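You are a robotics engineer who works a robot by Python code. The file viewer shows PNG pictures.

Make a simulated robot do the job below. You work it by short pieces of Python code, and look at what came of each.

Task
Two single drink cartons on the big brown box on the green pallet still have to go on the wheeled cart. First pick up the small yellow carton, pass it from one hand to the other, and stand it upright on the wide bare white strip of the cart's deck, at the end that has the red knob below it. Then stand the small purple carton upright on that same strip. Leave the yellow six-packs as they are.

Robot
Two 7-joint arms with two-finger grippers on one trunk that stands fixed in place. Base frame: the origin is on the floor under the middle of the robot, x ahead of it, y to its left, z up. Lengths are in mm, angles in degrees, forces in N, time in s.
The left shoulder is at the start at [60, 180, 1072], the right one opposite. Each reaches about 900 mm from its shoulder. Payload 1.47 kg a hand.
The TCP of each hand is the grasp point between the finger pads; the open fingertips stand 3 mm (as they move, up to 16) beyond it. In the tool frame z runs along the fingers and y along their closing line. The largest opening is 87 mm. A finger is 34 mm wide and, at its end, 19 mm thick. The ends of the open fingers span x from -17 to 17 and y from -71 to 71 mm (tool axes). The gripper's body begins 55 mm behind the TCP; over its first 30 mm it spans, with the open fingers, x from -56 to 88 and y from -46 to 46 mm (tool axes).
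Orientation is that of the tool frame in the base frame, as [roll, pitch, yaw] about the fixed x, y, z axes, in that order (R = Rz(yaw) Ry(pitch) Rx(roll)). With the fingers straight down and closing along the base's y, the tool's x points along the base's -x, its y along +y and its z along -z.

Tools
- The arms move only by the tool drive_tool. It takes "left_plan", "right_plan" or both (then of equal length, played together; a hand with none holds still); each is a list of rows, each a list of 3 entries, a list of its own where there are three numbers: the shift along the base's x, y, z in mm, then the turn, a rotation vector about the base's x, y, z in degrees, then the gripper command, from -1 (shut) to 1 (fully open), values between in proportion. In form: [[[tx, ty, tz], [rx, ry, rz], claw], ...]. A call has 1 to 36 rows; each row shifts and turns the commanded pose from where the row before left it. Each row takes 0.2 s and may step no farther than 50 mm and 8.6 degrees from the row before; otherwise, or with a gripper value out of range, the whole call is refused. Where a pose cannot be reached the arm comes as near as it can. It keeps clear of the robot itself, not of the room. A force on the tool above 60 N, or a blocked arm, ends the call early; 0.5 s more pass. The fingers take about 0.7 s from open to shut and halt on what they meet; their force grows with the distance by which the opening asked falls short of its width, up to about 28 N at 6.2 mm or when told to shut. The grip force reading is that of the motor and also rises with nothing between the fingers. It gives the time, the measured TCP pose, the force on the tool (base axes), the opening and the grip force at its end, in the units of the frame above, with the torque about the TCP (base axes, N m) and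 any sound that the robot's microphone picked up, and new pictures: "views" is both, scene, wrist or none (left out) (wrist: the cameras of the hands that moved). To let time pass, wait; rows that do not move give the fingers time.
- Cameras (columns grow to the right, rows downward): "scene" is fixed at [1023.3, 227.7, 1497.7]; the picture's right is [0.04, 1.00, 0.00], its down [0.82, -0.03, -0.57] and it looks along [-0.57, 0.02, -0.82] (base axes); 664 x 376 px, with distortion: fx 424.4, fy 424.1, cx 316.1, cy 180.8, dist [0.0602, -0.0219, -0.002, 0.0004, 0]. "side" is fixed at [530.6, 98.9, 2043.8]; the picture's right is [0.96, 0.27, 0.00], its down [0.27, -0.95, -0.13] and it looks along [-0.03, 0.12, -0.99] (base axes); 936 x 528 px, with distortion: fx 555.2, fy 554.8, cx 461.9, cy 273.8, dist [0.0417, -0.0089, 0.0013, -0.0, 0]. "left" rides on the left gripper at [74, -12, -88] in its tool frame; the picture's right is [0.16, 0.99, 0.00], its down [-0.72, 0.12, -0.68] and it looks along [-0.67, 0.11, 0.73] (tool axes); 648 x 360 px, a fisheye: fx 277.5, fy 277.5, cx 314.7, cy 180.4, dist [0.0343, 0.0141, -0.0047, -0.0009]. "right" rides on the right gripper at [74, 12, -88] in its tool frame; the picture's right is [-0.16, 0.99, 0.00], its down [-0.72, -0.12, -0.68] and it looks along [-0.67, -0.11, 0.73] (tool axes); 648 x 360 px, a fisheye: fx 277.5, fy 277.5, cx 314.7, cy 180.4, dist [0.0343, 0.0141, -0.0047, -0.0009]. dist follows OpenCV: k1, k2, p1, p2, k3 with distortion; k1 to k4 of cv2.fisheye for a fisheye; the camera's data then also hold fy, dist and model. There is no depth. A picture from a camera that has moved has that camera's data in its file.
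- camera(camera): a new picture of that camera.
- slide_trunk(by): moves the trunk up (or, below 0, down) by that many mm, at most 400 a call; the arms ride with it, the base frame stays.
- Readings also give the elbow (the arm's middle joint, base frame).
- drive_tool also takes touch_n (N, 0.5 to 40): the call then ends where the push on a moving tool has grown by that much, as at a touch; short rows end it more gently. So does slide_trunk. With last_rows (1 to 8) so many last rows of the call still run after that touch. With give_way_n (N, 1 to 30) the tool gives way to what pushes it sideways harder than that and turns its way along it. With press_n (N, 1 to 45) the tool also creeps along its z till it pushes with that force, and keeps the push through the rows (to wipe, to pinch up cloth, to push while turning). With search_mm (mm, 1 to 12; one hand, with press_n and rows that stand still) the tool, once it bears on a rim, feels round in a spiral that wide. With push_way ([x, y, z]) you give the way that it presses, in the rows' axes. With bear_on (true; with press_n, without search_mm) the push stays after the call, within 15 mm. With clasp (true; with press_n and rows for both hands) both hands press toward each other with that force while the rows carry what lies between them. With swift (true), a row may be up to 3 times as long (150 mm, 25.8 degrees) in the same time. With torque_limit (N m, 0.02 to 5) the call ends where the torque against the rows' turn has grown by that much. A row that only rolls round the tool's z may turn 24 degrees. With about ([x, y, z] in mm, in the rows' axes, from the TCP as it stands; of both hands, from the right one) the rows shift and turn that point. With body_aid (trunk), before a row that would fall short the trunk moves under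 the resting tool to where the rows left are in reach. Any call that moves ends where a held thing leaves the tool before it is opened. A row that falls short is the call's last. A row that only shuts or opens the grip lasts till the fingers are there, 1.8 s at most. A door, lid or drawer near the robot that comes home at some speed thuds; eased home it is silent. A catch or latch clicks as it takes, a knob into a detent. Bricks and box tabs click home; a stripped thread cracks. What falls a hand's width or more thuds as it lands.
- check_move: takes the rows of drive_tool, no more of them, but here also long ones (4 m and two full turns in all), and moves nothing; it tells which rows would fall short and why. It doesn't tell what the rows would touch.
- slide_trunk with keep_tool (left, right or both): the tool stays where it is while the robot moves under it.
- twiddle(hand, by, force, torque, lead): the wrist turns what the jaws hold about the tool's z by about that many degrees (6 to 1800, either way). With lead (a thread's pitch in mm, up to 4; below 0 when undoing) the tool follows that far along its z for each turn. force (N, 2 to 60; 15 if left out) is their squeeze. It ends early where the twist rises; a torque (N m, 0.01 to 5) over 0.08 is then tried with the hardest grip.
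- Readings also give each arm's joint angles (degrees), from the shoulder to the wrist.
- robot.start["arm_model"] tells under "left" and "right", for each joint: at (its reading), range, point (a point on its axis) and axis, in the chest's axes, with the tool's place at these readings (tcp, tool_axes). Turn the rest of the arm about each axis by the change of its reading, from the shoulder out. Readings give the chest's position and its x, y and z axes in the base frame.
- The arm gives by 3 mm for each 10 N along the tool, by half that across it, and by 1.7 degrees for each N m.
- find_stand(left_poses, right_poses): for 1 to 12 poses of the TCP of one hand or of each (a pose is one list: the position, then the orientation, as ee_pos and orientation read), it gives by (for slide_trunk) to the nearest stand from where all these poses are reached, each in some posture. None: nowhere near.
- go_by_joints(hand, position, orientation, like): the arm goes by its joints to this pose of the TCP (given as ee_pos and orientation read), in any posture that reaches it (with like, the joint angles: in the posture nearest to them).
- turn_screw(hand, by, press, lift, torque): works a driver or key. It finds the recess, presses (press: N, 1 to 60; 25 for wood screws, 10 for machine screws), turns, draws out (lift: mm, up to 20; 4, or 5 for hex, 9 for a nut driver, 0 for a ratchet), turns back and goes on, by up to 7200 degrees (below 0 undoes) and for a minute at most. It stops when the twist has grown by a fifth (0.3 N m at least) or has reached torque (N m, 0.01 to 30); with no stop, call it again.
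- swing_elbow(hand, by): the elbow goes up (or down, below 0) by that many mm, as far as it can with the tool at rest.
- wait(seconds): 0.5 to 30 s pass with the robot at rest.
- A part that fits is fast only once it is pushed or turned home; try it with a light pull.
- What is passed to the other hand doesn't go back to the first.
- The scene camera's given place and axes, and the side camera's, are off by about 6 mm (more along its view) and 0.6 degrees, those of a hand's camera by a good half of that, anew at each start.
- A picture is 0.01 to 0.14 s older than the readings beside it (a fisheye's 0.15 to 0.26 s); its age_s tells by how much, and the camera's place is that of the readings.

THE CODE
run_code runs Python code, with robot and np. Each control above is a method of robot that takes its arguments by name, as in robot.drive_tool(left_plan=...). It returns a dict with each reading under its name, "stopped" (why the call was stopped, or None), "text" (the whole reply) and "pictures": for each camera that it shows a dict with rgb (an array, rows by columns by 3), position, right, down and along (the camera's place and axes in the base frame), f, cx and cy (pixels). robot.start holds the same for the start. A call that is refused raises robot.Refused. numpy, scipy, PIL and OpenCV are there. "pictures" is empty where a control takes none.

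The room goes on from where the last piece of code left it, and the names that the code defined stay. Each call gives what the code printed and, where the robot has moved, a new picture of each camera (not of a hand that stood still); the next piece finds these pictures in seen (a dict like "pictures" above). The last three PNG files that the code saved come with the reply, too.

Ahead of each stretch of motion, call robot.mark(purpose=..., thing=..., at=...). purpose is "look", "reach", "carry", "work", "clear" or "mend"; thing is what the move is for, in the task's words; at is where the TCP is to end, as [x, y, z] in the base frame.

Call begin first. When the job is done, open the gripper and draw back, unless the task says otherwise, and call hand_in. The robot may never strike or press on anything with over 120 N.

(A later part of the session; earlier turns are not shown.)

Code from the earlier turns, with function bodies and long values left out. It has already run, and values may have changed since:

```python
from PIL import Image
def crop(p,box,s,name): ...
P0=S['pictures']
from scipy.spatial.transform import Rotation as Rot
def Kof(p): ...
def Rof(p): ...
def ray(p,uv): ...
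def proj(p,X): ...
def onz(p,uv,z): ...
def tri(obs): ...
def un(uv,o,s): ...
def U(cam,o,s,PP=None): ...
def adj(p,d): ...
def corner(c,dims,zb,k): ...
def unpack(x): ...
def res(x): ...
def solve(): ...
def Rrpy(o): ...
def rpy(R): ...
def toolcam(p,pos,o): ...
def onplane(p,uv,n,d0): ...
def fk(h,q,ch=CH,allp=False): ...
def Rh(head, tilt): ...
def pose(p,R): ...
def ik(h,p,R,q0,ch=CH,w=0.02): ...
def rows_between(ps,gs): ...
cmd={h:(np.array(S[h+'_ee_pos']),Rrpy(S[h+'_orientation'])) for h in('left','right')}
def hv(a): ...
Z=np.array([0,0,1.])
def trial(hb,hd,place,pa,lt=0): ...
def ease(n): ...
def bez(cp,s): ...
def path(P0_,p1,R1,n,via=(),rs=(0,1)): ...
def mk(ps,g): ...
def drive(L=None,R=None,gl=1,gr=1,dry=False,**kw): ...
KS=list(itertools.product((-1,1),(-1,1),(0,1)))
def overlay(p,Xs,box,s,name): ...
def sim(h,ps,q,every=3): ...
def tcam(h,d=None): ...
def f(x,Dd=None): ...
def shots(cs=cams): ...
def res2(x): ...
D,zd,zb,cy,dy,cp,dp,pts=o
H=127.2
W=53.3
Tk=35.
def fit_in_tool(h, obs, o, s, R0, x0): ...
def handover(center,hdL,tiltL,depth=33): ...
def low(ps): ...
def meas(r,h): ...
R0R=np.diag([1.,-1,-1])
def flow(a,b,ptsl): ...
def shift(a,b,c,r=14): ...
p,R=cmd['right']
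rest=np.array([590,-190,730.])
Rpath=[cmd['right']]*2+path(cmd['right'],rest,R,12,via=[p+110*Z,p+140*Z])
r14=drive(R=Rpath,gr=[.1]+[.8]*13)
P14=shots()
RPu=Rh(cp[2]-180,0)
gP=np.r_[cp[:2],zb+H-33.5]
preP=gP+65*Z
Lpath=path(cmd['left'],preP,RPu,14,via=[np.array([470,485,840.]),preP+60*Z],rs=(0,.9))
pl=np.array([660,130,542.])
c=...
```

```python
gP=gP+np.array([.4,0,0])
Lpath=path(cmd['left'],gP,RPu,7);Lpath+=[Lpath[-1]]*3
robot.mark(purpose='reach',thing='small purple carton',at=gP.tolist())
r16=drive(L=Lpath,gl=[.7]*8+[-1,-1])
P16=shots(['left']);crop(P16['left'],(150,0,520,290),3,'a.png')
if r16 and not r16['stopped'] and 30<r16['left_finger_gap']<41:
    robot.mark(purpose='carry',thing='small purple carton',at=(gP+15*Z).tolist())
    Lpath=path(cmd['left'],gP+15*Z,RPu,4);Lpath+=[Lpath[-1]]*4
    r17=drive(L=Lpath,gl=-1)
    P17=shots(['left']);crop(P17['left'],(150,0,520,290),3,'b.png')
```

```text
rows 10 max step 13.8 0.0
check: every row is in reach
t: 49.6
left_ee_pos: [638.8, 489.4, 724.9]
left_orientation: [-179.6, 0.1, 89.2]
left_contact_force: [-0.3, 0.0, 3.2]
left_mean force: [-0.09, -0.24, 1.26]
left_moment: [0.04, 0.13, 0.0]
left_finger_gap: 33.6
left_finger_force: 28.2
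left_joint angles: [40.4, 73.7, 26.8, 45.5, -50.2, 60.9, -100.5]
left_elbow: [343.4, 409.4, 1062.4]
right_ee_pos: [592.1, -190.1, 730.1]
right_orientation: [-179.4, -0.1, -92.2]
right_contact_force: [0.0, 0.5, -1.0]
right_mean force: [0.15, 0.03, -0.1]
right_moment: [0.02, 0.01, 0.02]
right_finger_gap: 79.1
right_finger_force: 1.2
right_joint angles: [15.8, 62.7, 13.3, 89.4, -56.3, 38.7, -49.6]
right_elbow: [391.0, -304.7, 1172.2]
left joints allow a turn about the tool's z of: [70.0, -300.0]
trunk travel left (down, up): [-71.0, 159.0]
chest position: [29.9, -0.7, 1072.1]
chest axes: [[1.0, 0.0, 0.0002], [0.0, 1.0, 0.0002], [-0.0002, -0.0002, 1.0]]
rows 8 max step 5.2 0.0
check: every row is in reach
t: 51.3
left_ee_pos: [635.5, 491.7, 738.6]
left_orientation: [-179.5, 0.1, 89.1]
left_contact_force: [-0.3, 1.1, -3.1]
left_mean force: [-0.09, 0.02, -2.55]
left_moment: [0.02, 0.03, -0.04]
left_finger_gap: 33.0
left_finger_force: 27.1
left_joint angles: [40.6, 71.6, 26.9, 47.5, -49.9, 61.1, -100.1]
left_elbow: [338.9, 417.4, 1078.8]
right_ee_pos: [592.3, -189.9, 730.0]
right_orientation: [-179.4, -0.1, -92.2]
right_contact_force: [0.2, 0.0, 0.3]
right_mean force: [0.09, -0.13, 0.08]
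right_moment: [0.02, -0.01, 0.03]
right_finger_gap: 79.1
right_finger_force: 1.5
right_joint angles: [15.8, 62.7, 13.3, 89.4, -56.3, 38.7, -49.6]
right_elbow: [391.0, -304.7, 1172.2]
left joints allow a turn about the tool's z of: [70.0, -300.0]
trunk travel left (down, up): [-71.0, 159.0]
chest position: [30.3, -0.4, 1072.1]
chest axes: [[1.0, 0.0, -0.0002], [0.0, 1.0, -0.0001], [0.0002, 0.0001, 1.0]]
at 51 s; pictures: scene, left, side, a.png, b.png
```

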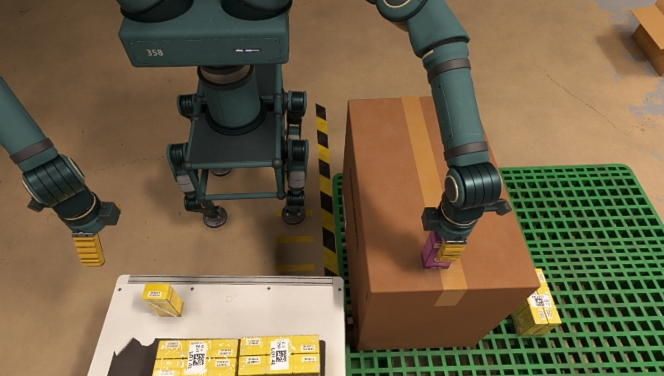

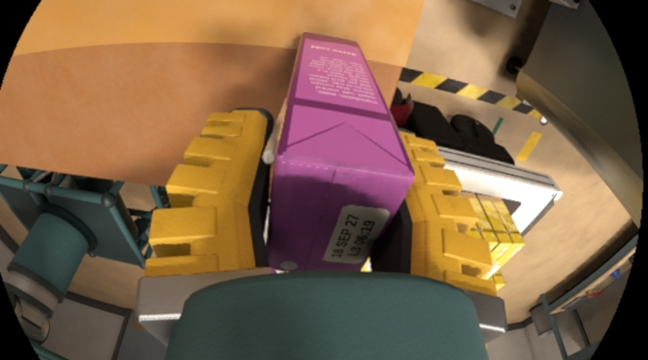

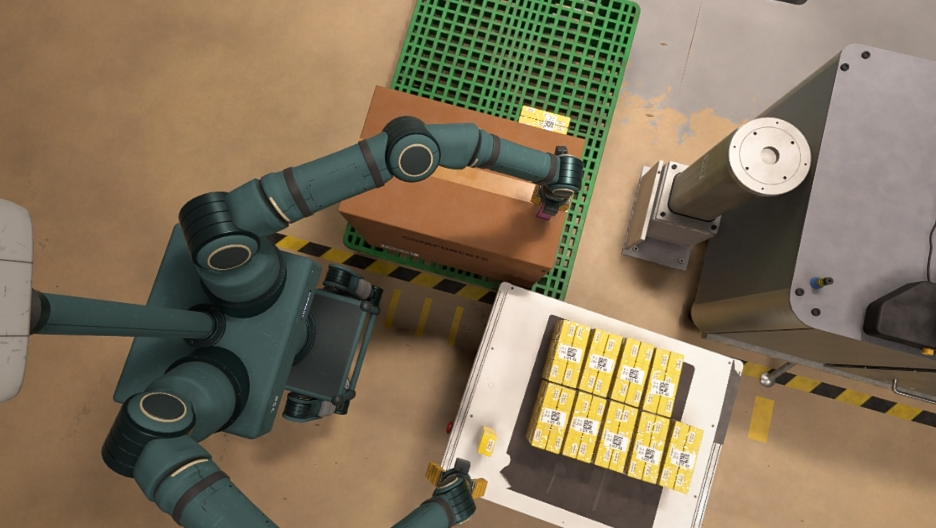

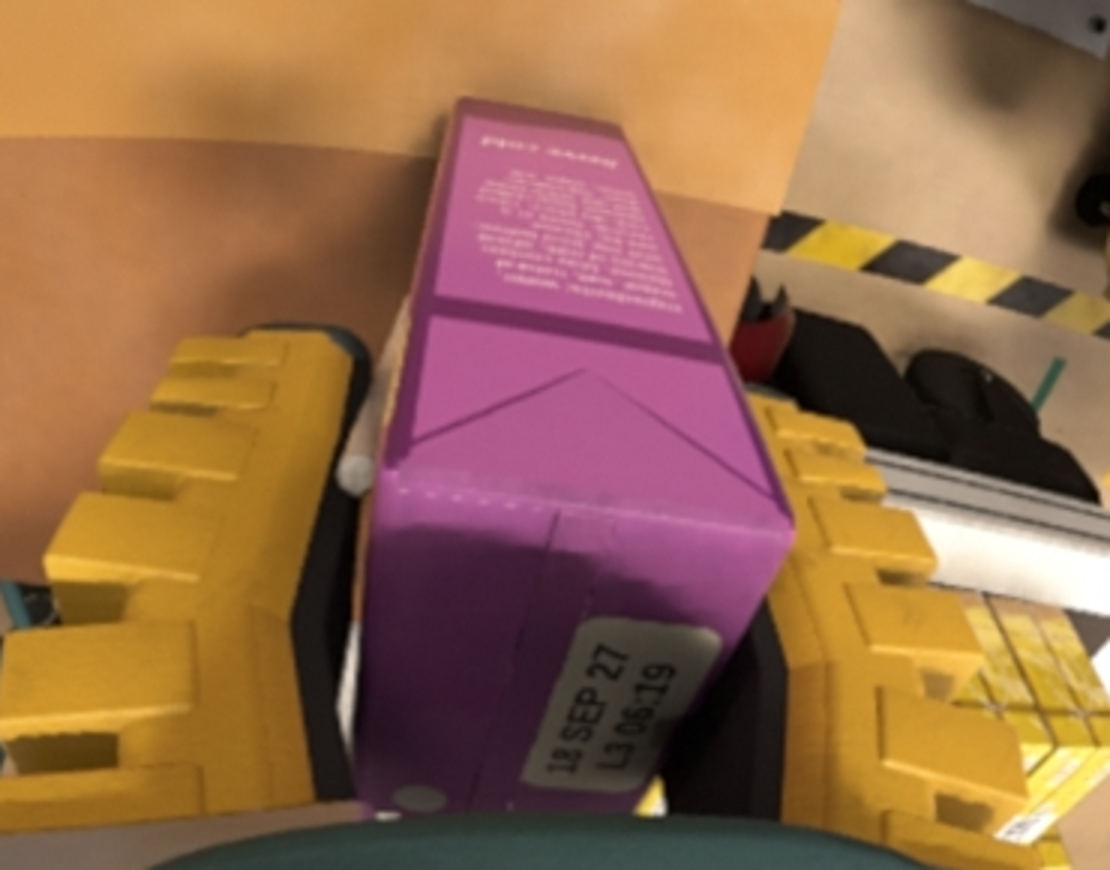

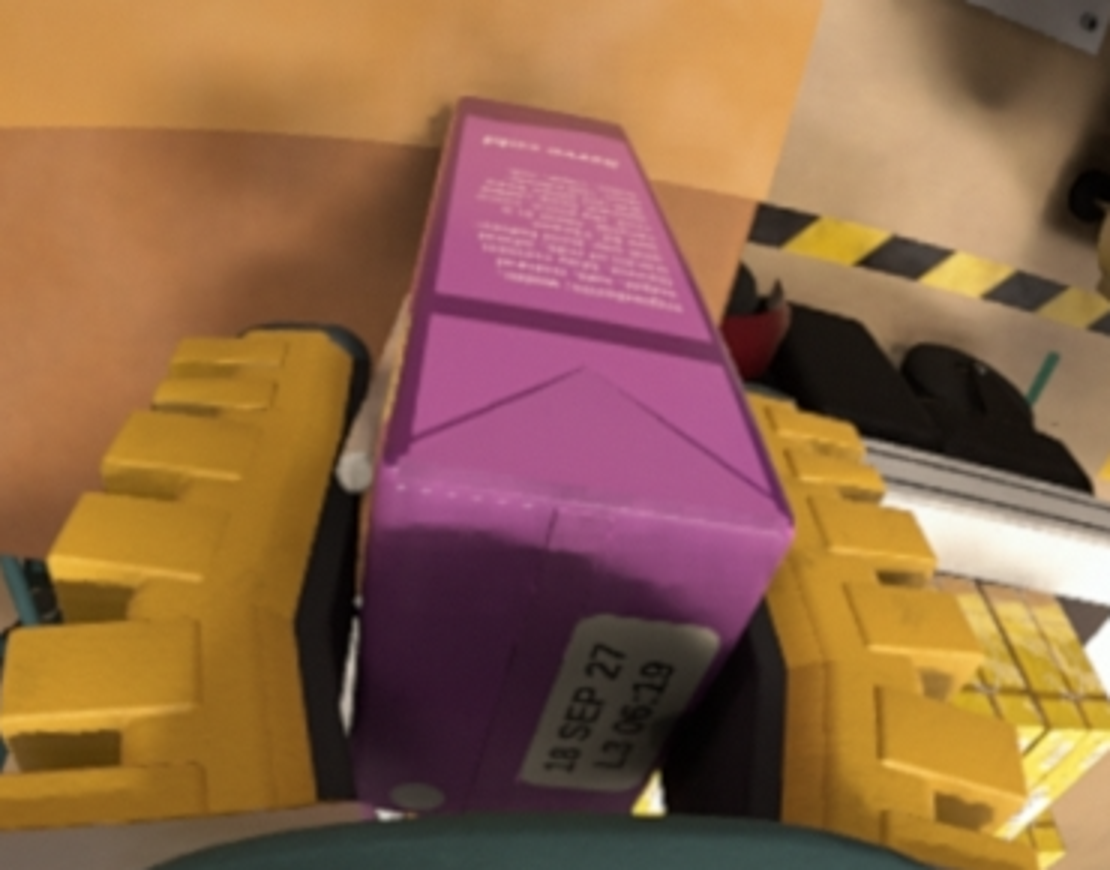

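```python
oP,RcP=fit_in_tool('left',{(1,-1,0):(622,124),(1,1,0):(459,95),(1,-1,1):(799,526),(1,1,1):(373,463)},(150,0),3,R0R,[0,0,94])
ax=RcP[:,2];R0_=Rh(-92,0);v=np.cross(R0_@ax,Z);print('lean',np.degrees(v))
RPl=Rot.from_rotvec(v).as_matrix()@R0_
placeP=np.array([657,130,452.]);pP=placeP-RPl@oP;print(pP,rpy(RPl))
Lpath=path(cmd['left'],pP+16*Z,RPl,24,via=[np.array([640,450,790.]),pP+260*Z])
ok=True
for p,R in Lpath:
    c=np.array([p+R@(oP+RcP@np.array([k[0]*W/2,k[1]*Tk/2,0])) for k in KS[::2]])
    if c[:,1].max()>325 and c[:,2].min()<643: ok=False;print('low',p)
print([q.round().tolist() for q,_ in Lpath[::2]])
c=robot.check_move(left_plan=rows_between(Lpath+[(pP-5*Z,RPl)],[-1]*25))['text'];print(c)
if ok and np.linalg.norm(np.degrees(v))<4 and 'every row is in reach' in c:
    robot.mark(purpose='carry',thing='small purple carton',at=pP.tolist())
    r18=drive(L=Lpath+[Lpath[-1]],gl=-1)
    P18=shots();crop(P18['left'],(150,0,520,290),3,'a.png')
```

```text
[ 2.1  2.6 93.4 -0.7  0.1  0.9] [ 0.4  0.2 -0.4 -0.2 -0.  -0.1  0.   0.1]
lean [-0.1  0.7  0. ]
[655.4 128.1 545.5] [-179.3    0.1   88. ]
[[638.0, 491.0, 740.0], [638.0, 484.0, 747.0], [639.0, 460.0, 758.0], [641.0, 421.0, 767.0], [644.0, 371.0, 770.0], [646.0, 315.0, 765.0], [649.0, 257.0, 749.0], [652.0, 204.0, 721.0], [654.0, 163.0, 681.0], [655.0, 140.0, 636.0], [655.0, 131.0, 597.0], [655.0, 128.0, 571.0], [655.0, 128.0, 561.0]]
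every row is in reach
rows 25 max step 30.4 0.1
check: every row is in reach
t: 56.4
left_ee_pos: [655.4, 127.5, 560.9]
left_orientation: [-179.3, 0.1, 88.3]
left_contact_force: [-0.3, 0.3, -2.8]
left_moment: [0.04, 0.03, 0.03]
left_finger_gap: 33.0
left_finger_force: 26.7
left_joint angles: [13.3, 98.4, 19.2, 43.1, -56.2, 48.2, -65.9]
left_elbow: [406.7, 214.7, 964.0]
right_ee_pos: [592.3, -190.0, 730.0]
right_orientation: [-179.4, -0.1, -92.2]
right_contact_force: [0.7, 0.3, 0.2]
right_moment: [-0.01, 0.03, 0.0]
right_finger_gap: 79.1
right_finger_force: 1.8
right_joint angles: [15.8, 62.6, 13.3, 89.5, -56.3, 38.8, -49.6]
right_elbow: [391.8, -304.6, 1170.2]
left joints allow a turn about the tool's z of: [110.0, -260.0]
trunk travel left (down, up): [-71.0, 159.0]
chest position: [28.7, 0.5, 1071.3]
chest axes: [[1.0, 0.0, -0.0001], [0.0, 1.0, 0.0], [0.0001, 0.0, 1.0]]
at 56 s; pictures: scene, left, side, a.png
```

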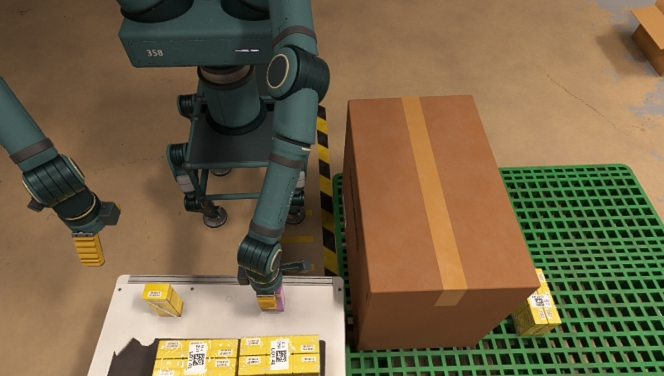

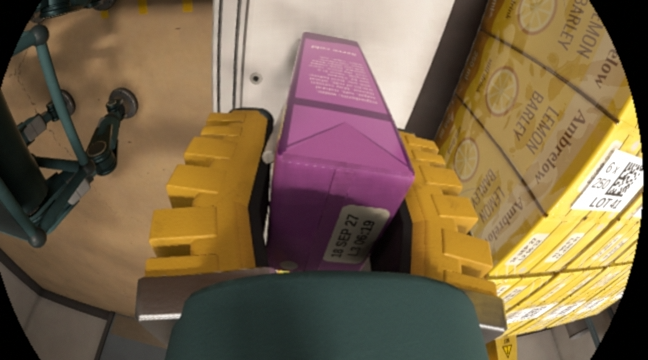

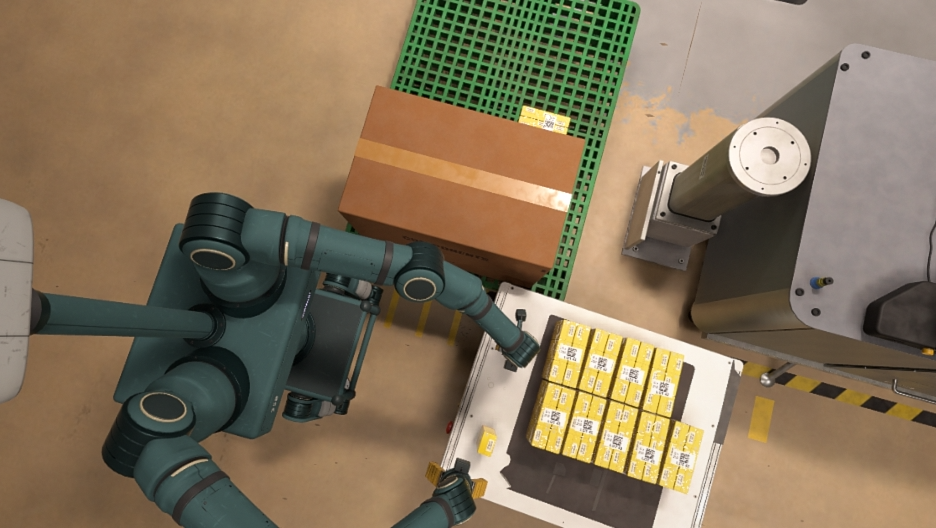

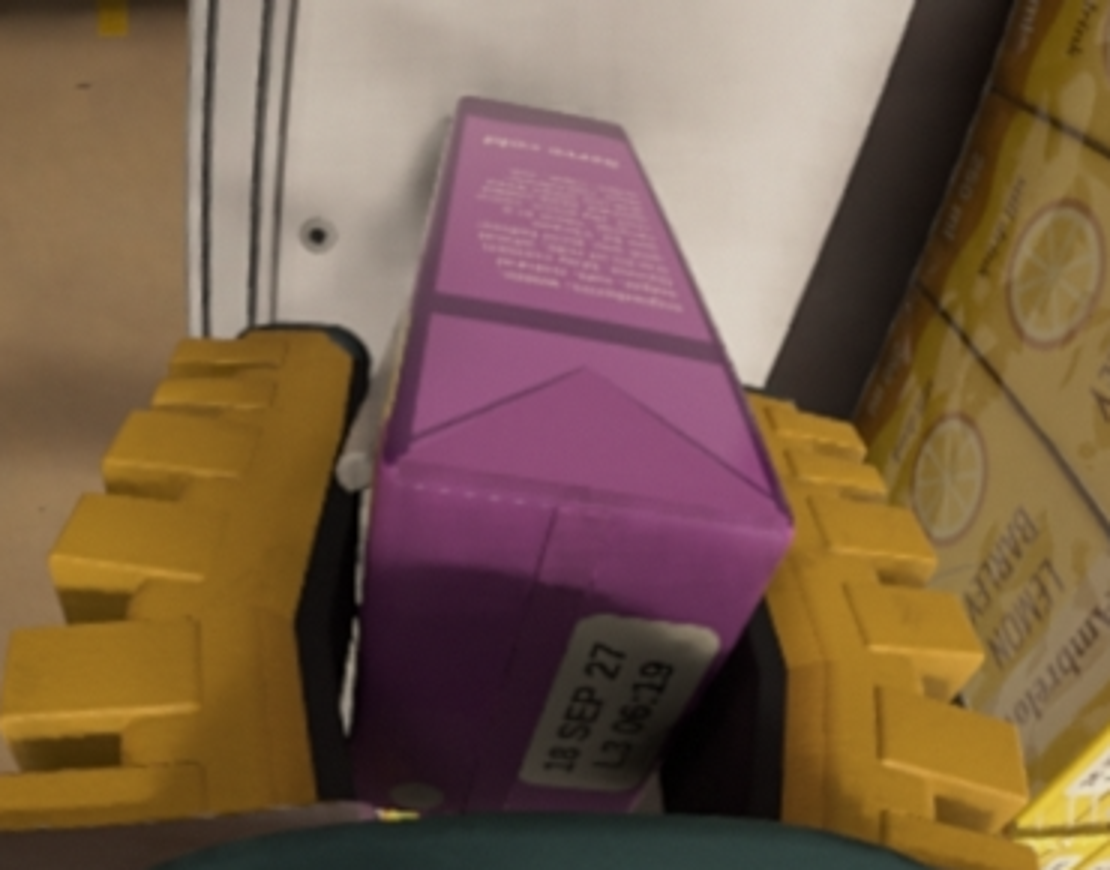

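```python
p,R=cmd['left']
Lpath=[(p-d*Z,R) for d in(0,4,8,11,13,15,17,19,21,22.5,22.5,22.5,22.5)]
robot.mark(purpose='carry',thing='small purple carton',at=pP.tolist())
r19=drive(L=Lpath,gl=-1,touch_n=2.5,last_rows=4)
```

```text
rows 12 max step 4.0 0.0
check: every row is in reach
t: 59.2
left_ee_pos: [655.9, 126.5, 546.2]
left_orientation: [-179.3, 0.1, 88.3]
left_contact_force: [0.4, -0.9, -0.3]
left_mean force: [0.17, -0.36, -0.13]
left_moment: [0.0, 0.02, 0.0]
left_finger_gap: 33.0
left_finger_force: 26.9
left_joint angles: [13.0, 101.9, 19.6, 37.7, -55.5, 49.0, -68.4]
left_elbow: [403.1, 204.0, 946.2]
right_ee_pos: [592.2, -190.0, 730.0]
right_orientation: [-179.4, -0.1, -92.2]
right_contact_force: [0.3, 0.0, -0.3]
right_mean force: [-0.2, 0.22, 0.0]
right_moment: [0.01, 0.0, 0.02]
right_finger_gap: 79.1
right_finger_force: 1.5
right_joint angles: [15.8, 62.6, 13.3, 89.5, -56.3, 38.8, -49.6]
right_elbow: [391.8, -304.6, 1170.2]
left joints allow a turn about the tool's z of: [100.0, -260.0]
a touch in row 7; it went on from row 9
trunk travel left (down, up): [-71.0, 159.0]
chest position: [28.6, 0.5, 1071.3]
chest axes: [[1.0, 0.0, 0.0], [0.0, 1.0, 0.0], [0.0, 0.0, 1.0]]
at 59 s; pictures: scene, left, side
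```

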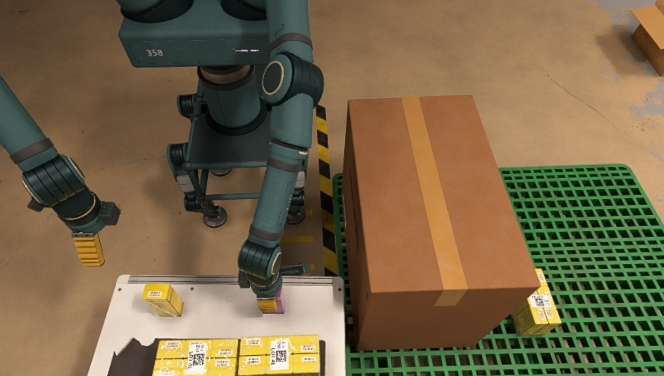

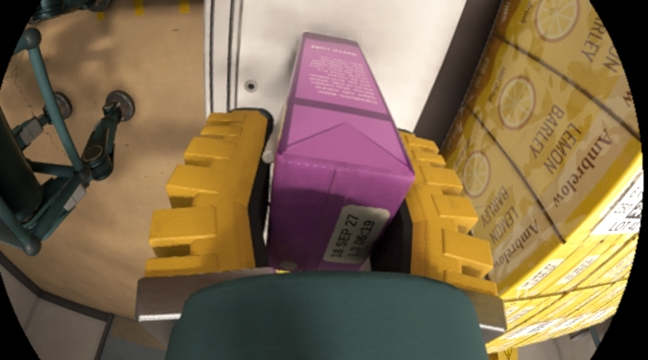

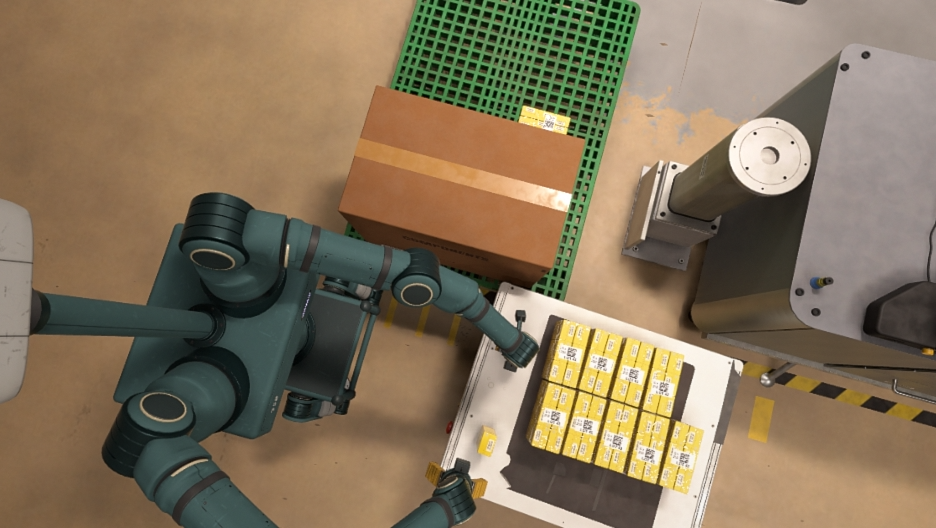

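```python
cmd['left']=meas(r19,'left')
p,R=cmd['left'];rest=np.array([580,150,735.])
Lpath=[cmd['left']]*2+path(cmd['left'],rest,R,12,via=[p+110*Z,p+140*Z])
robot.mark(purpose='clear',thing='small purple carton',at=rest.tolist())
r20=drive(L=Lpath,gl=[.1]+[.8]*13)
P20=shots();crop(P20['scene'],(70,250,370,376),4,'a.png');crop(P20['side'],(410,260,760,528),3,'b.png')
Image.fromarray(np.clip(np.abs(P20['side']['rgb'].astype(int)-P0['side']['rgb'])*2,0,255).astype(np.uint8)).save('c.png')
```

```text
rows 14 max step 27.2 0.0
check: every row is in reach
t: 63.0
left_ee_pos: [578.9, 150.0, 733.2]
left_orientation: [-179.3, 0.1, 88.2]
left_contact_force: [-0.6, -0.3, 0.1]
left_moment: [-0.02, -0.02, -0.01]
left_finger_gap: 78.5
left_finger_force: 2.1
left_joint angles: [13.8, 63.4, 15.8, 91.7, -59.2, 40.8, -47.3]
left_elbow: [392.9, 291.3, 1170.7]
right_ee_pos: [592.1, -190.0, 730.1]
right_orientation: [-179.4, -0.1, -92.2]
right_contact_force: [0.6, -0.8, 0.0]
right_moment: [0.0, 0.01, 0.01]
right_finger_gap: 79.1
right_finger_force: 1.8
right_joint angles: [15.8, 62.6, 13.3, 89.5, -56.3, 38.8, -49.7]
right_elbow: [391.8, -304.6, 1170.2]
left joints allow a turn about the tool's z of: [130.0, -300.0]
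trunk travel left (down, up): [-71.0, 159.0]
chest position: [28.6, 0.5, 1071.3]
chest axes: [[1.0, 0.0, 0.0], [0.0, 1.0, 0.0], [0.0, 0.0, 1.0]]
at 63 s; pictures: scene, left, side, a.png, b.png, c.png
```

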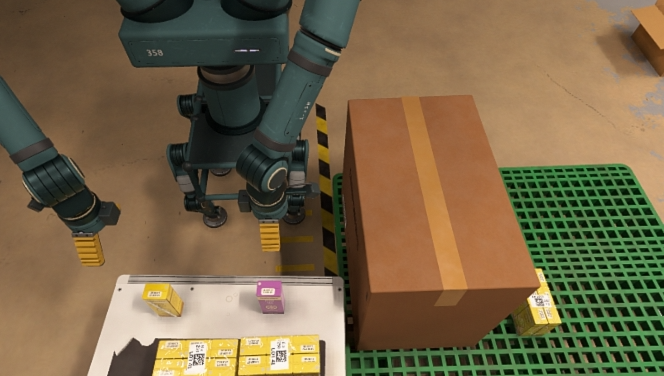

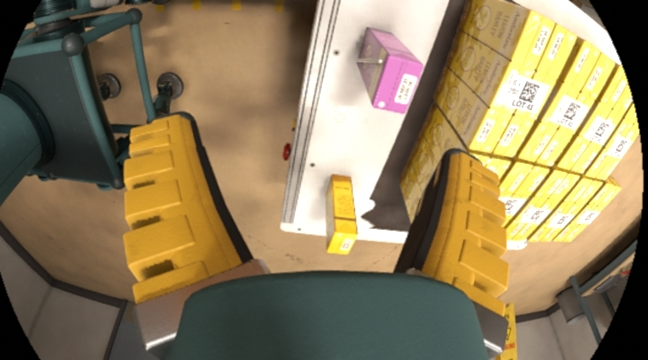

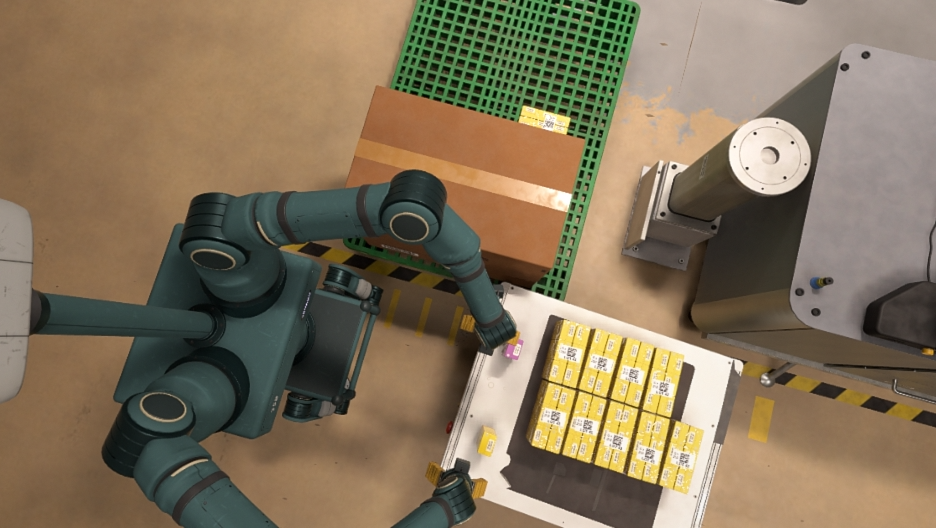

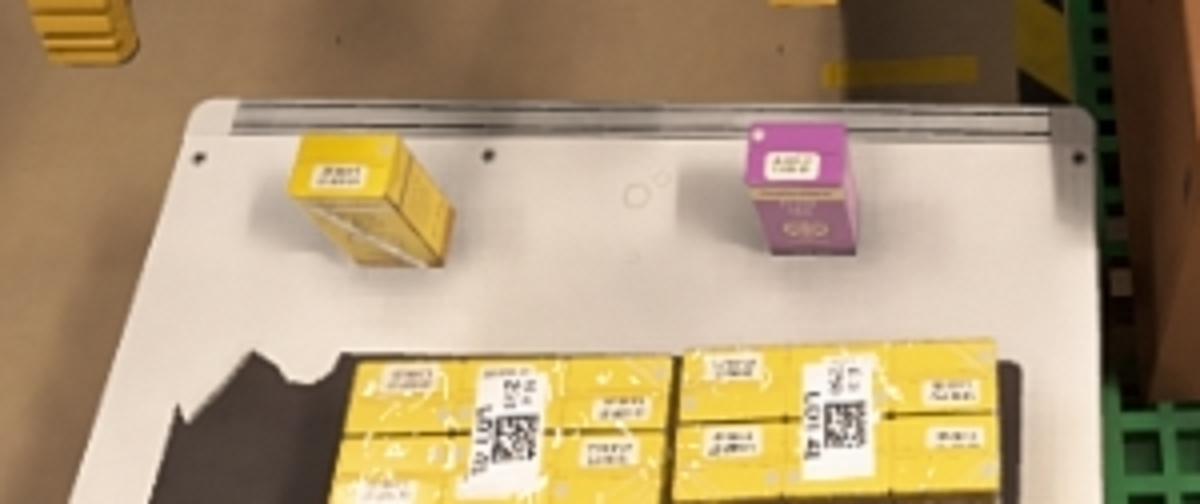

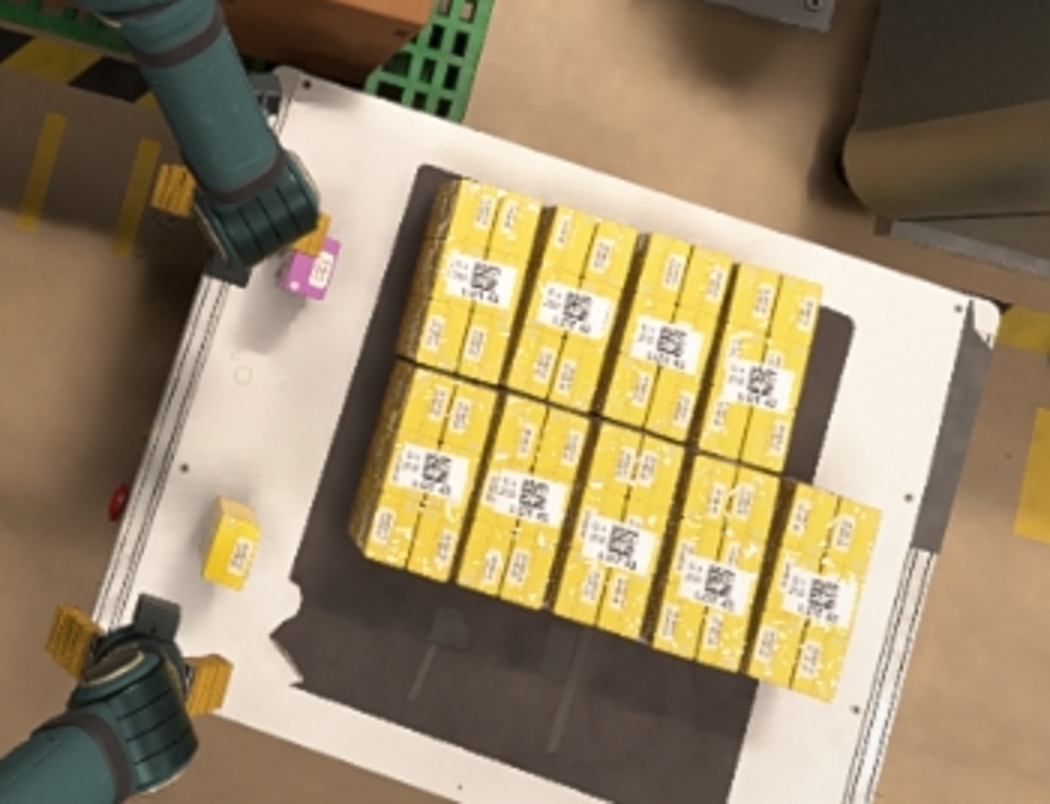

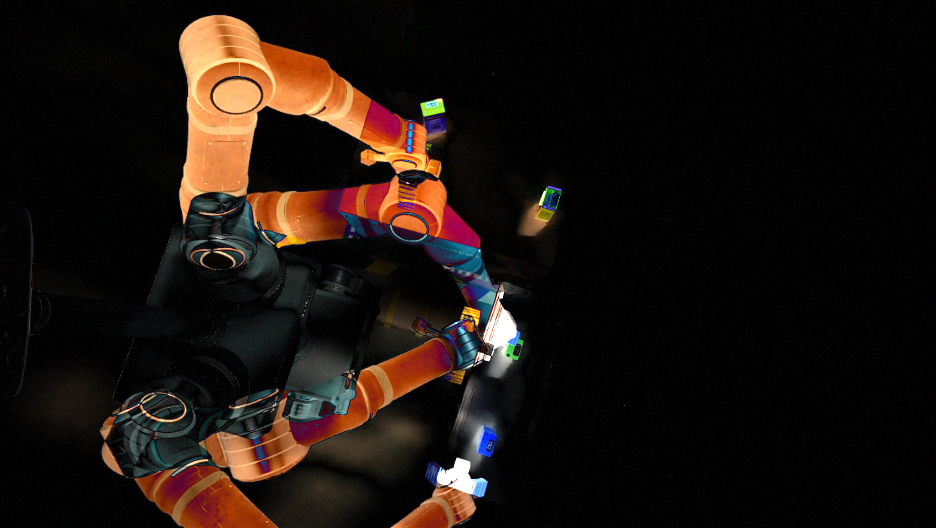

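Request:
hand_in()

```text
Handed in.
```

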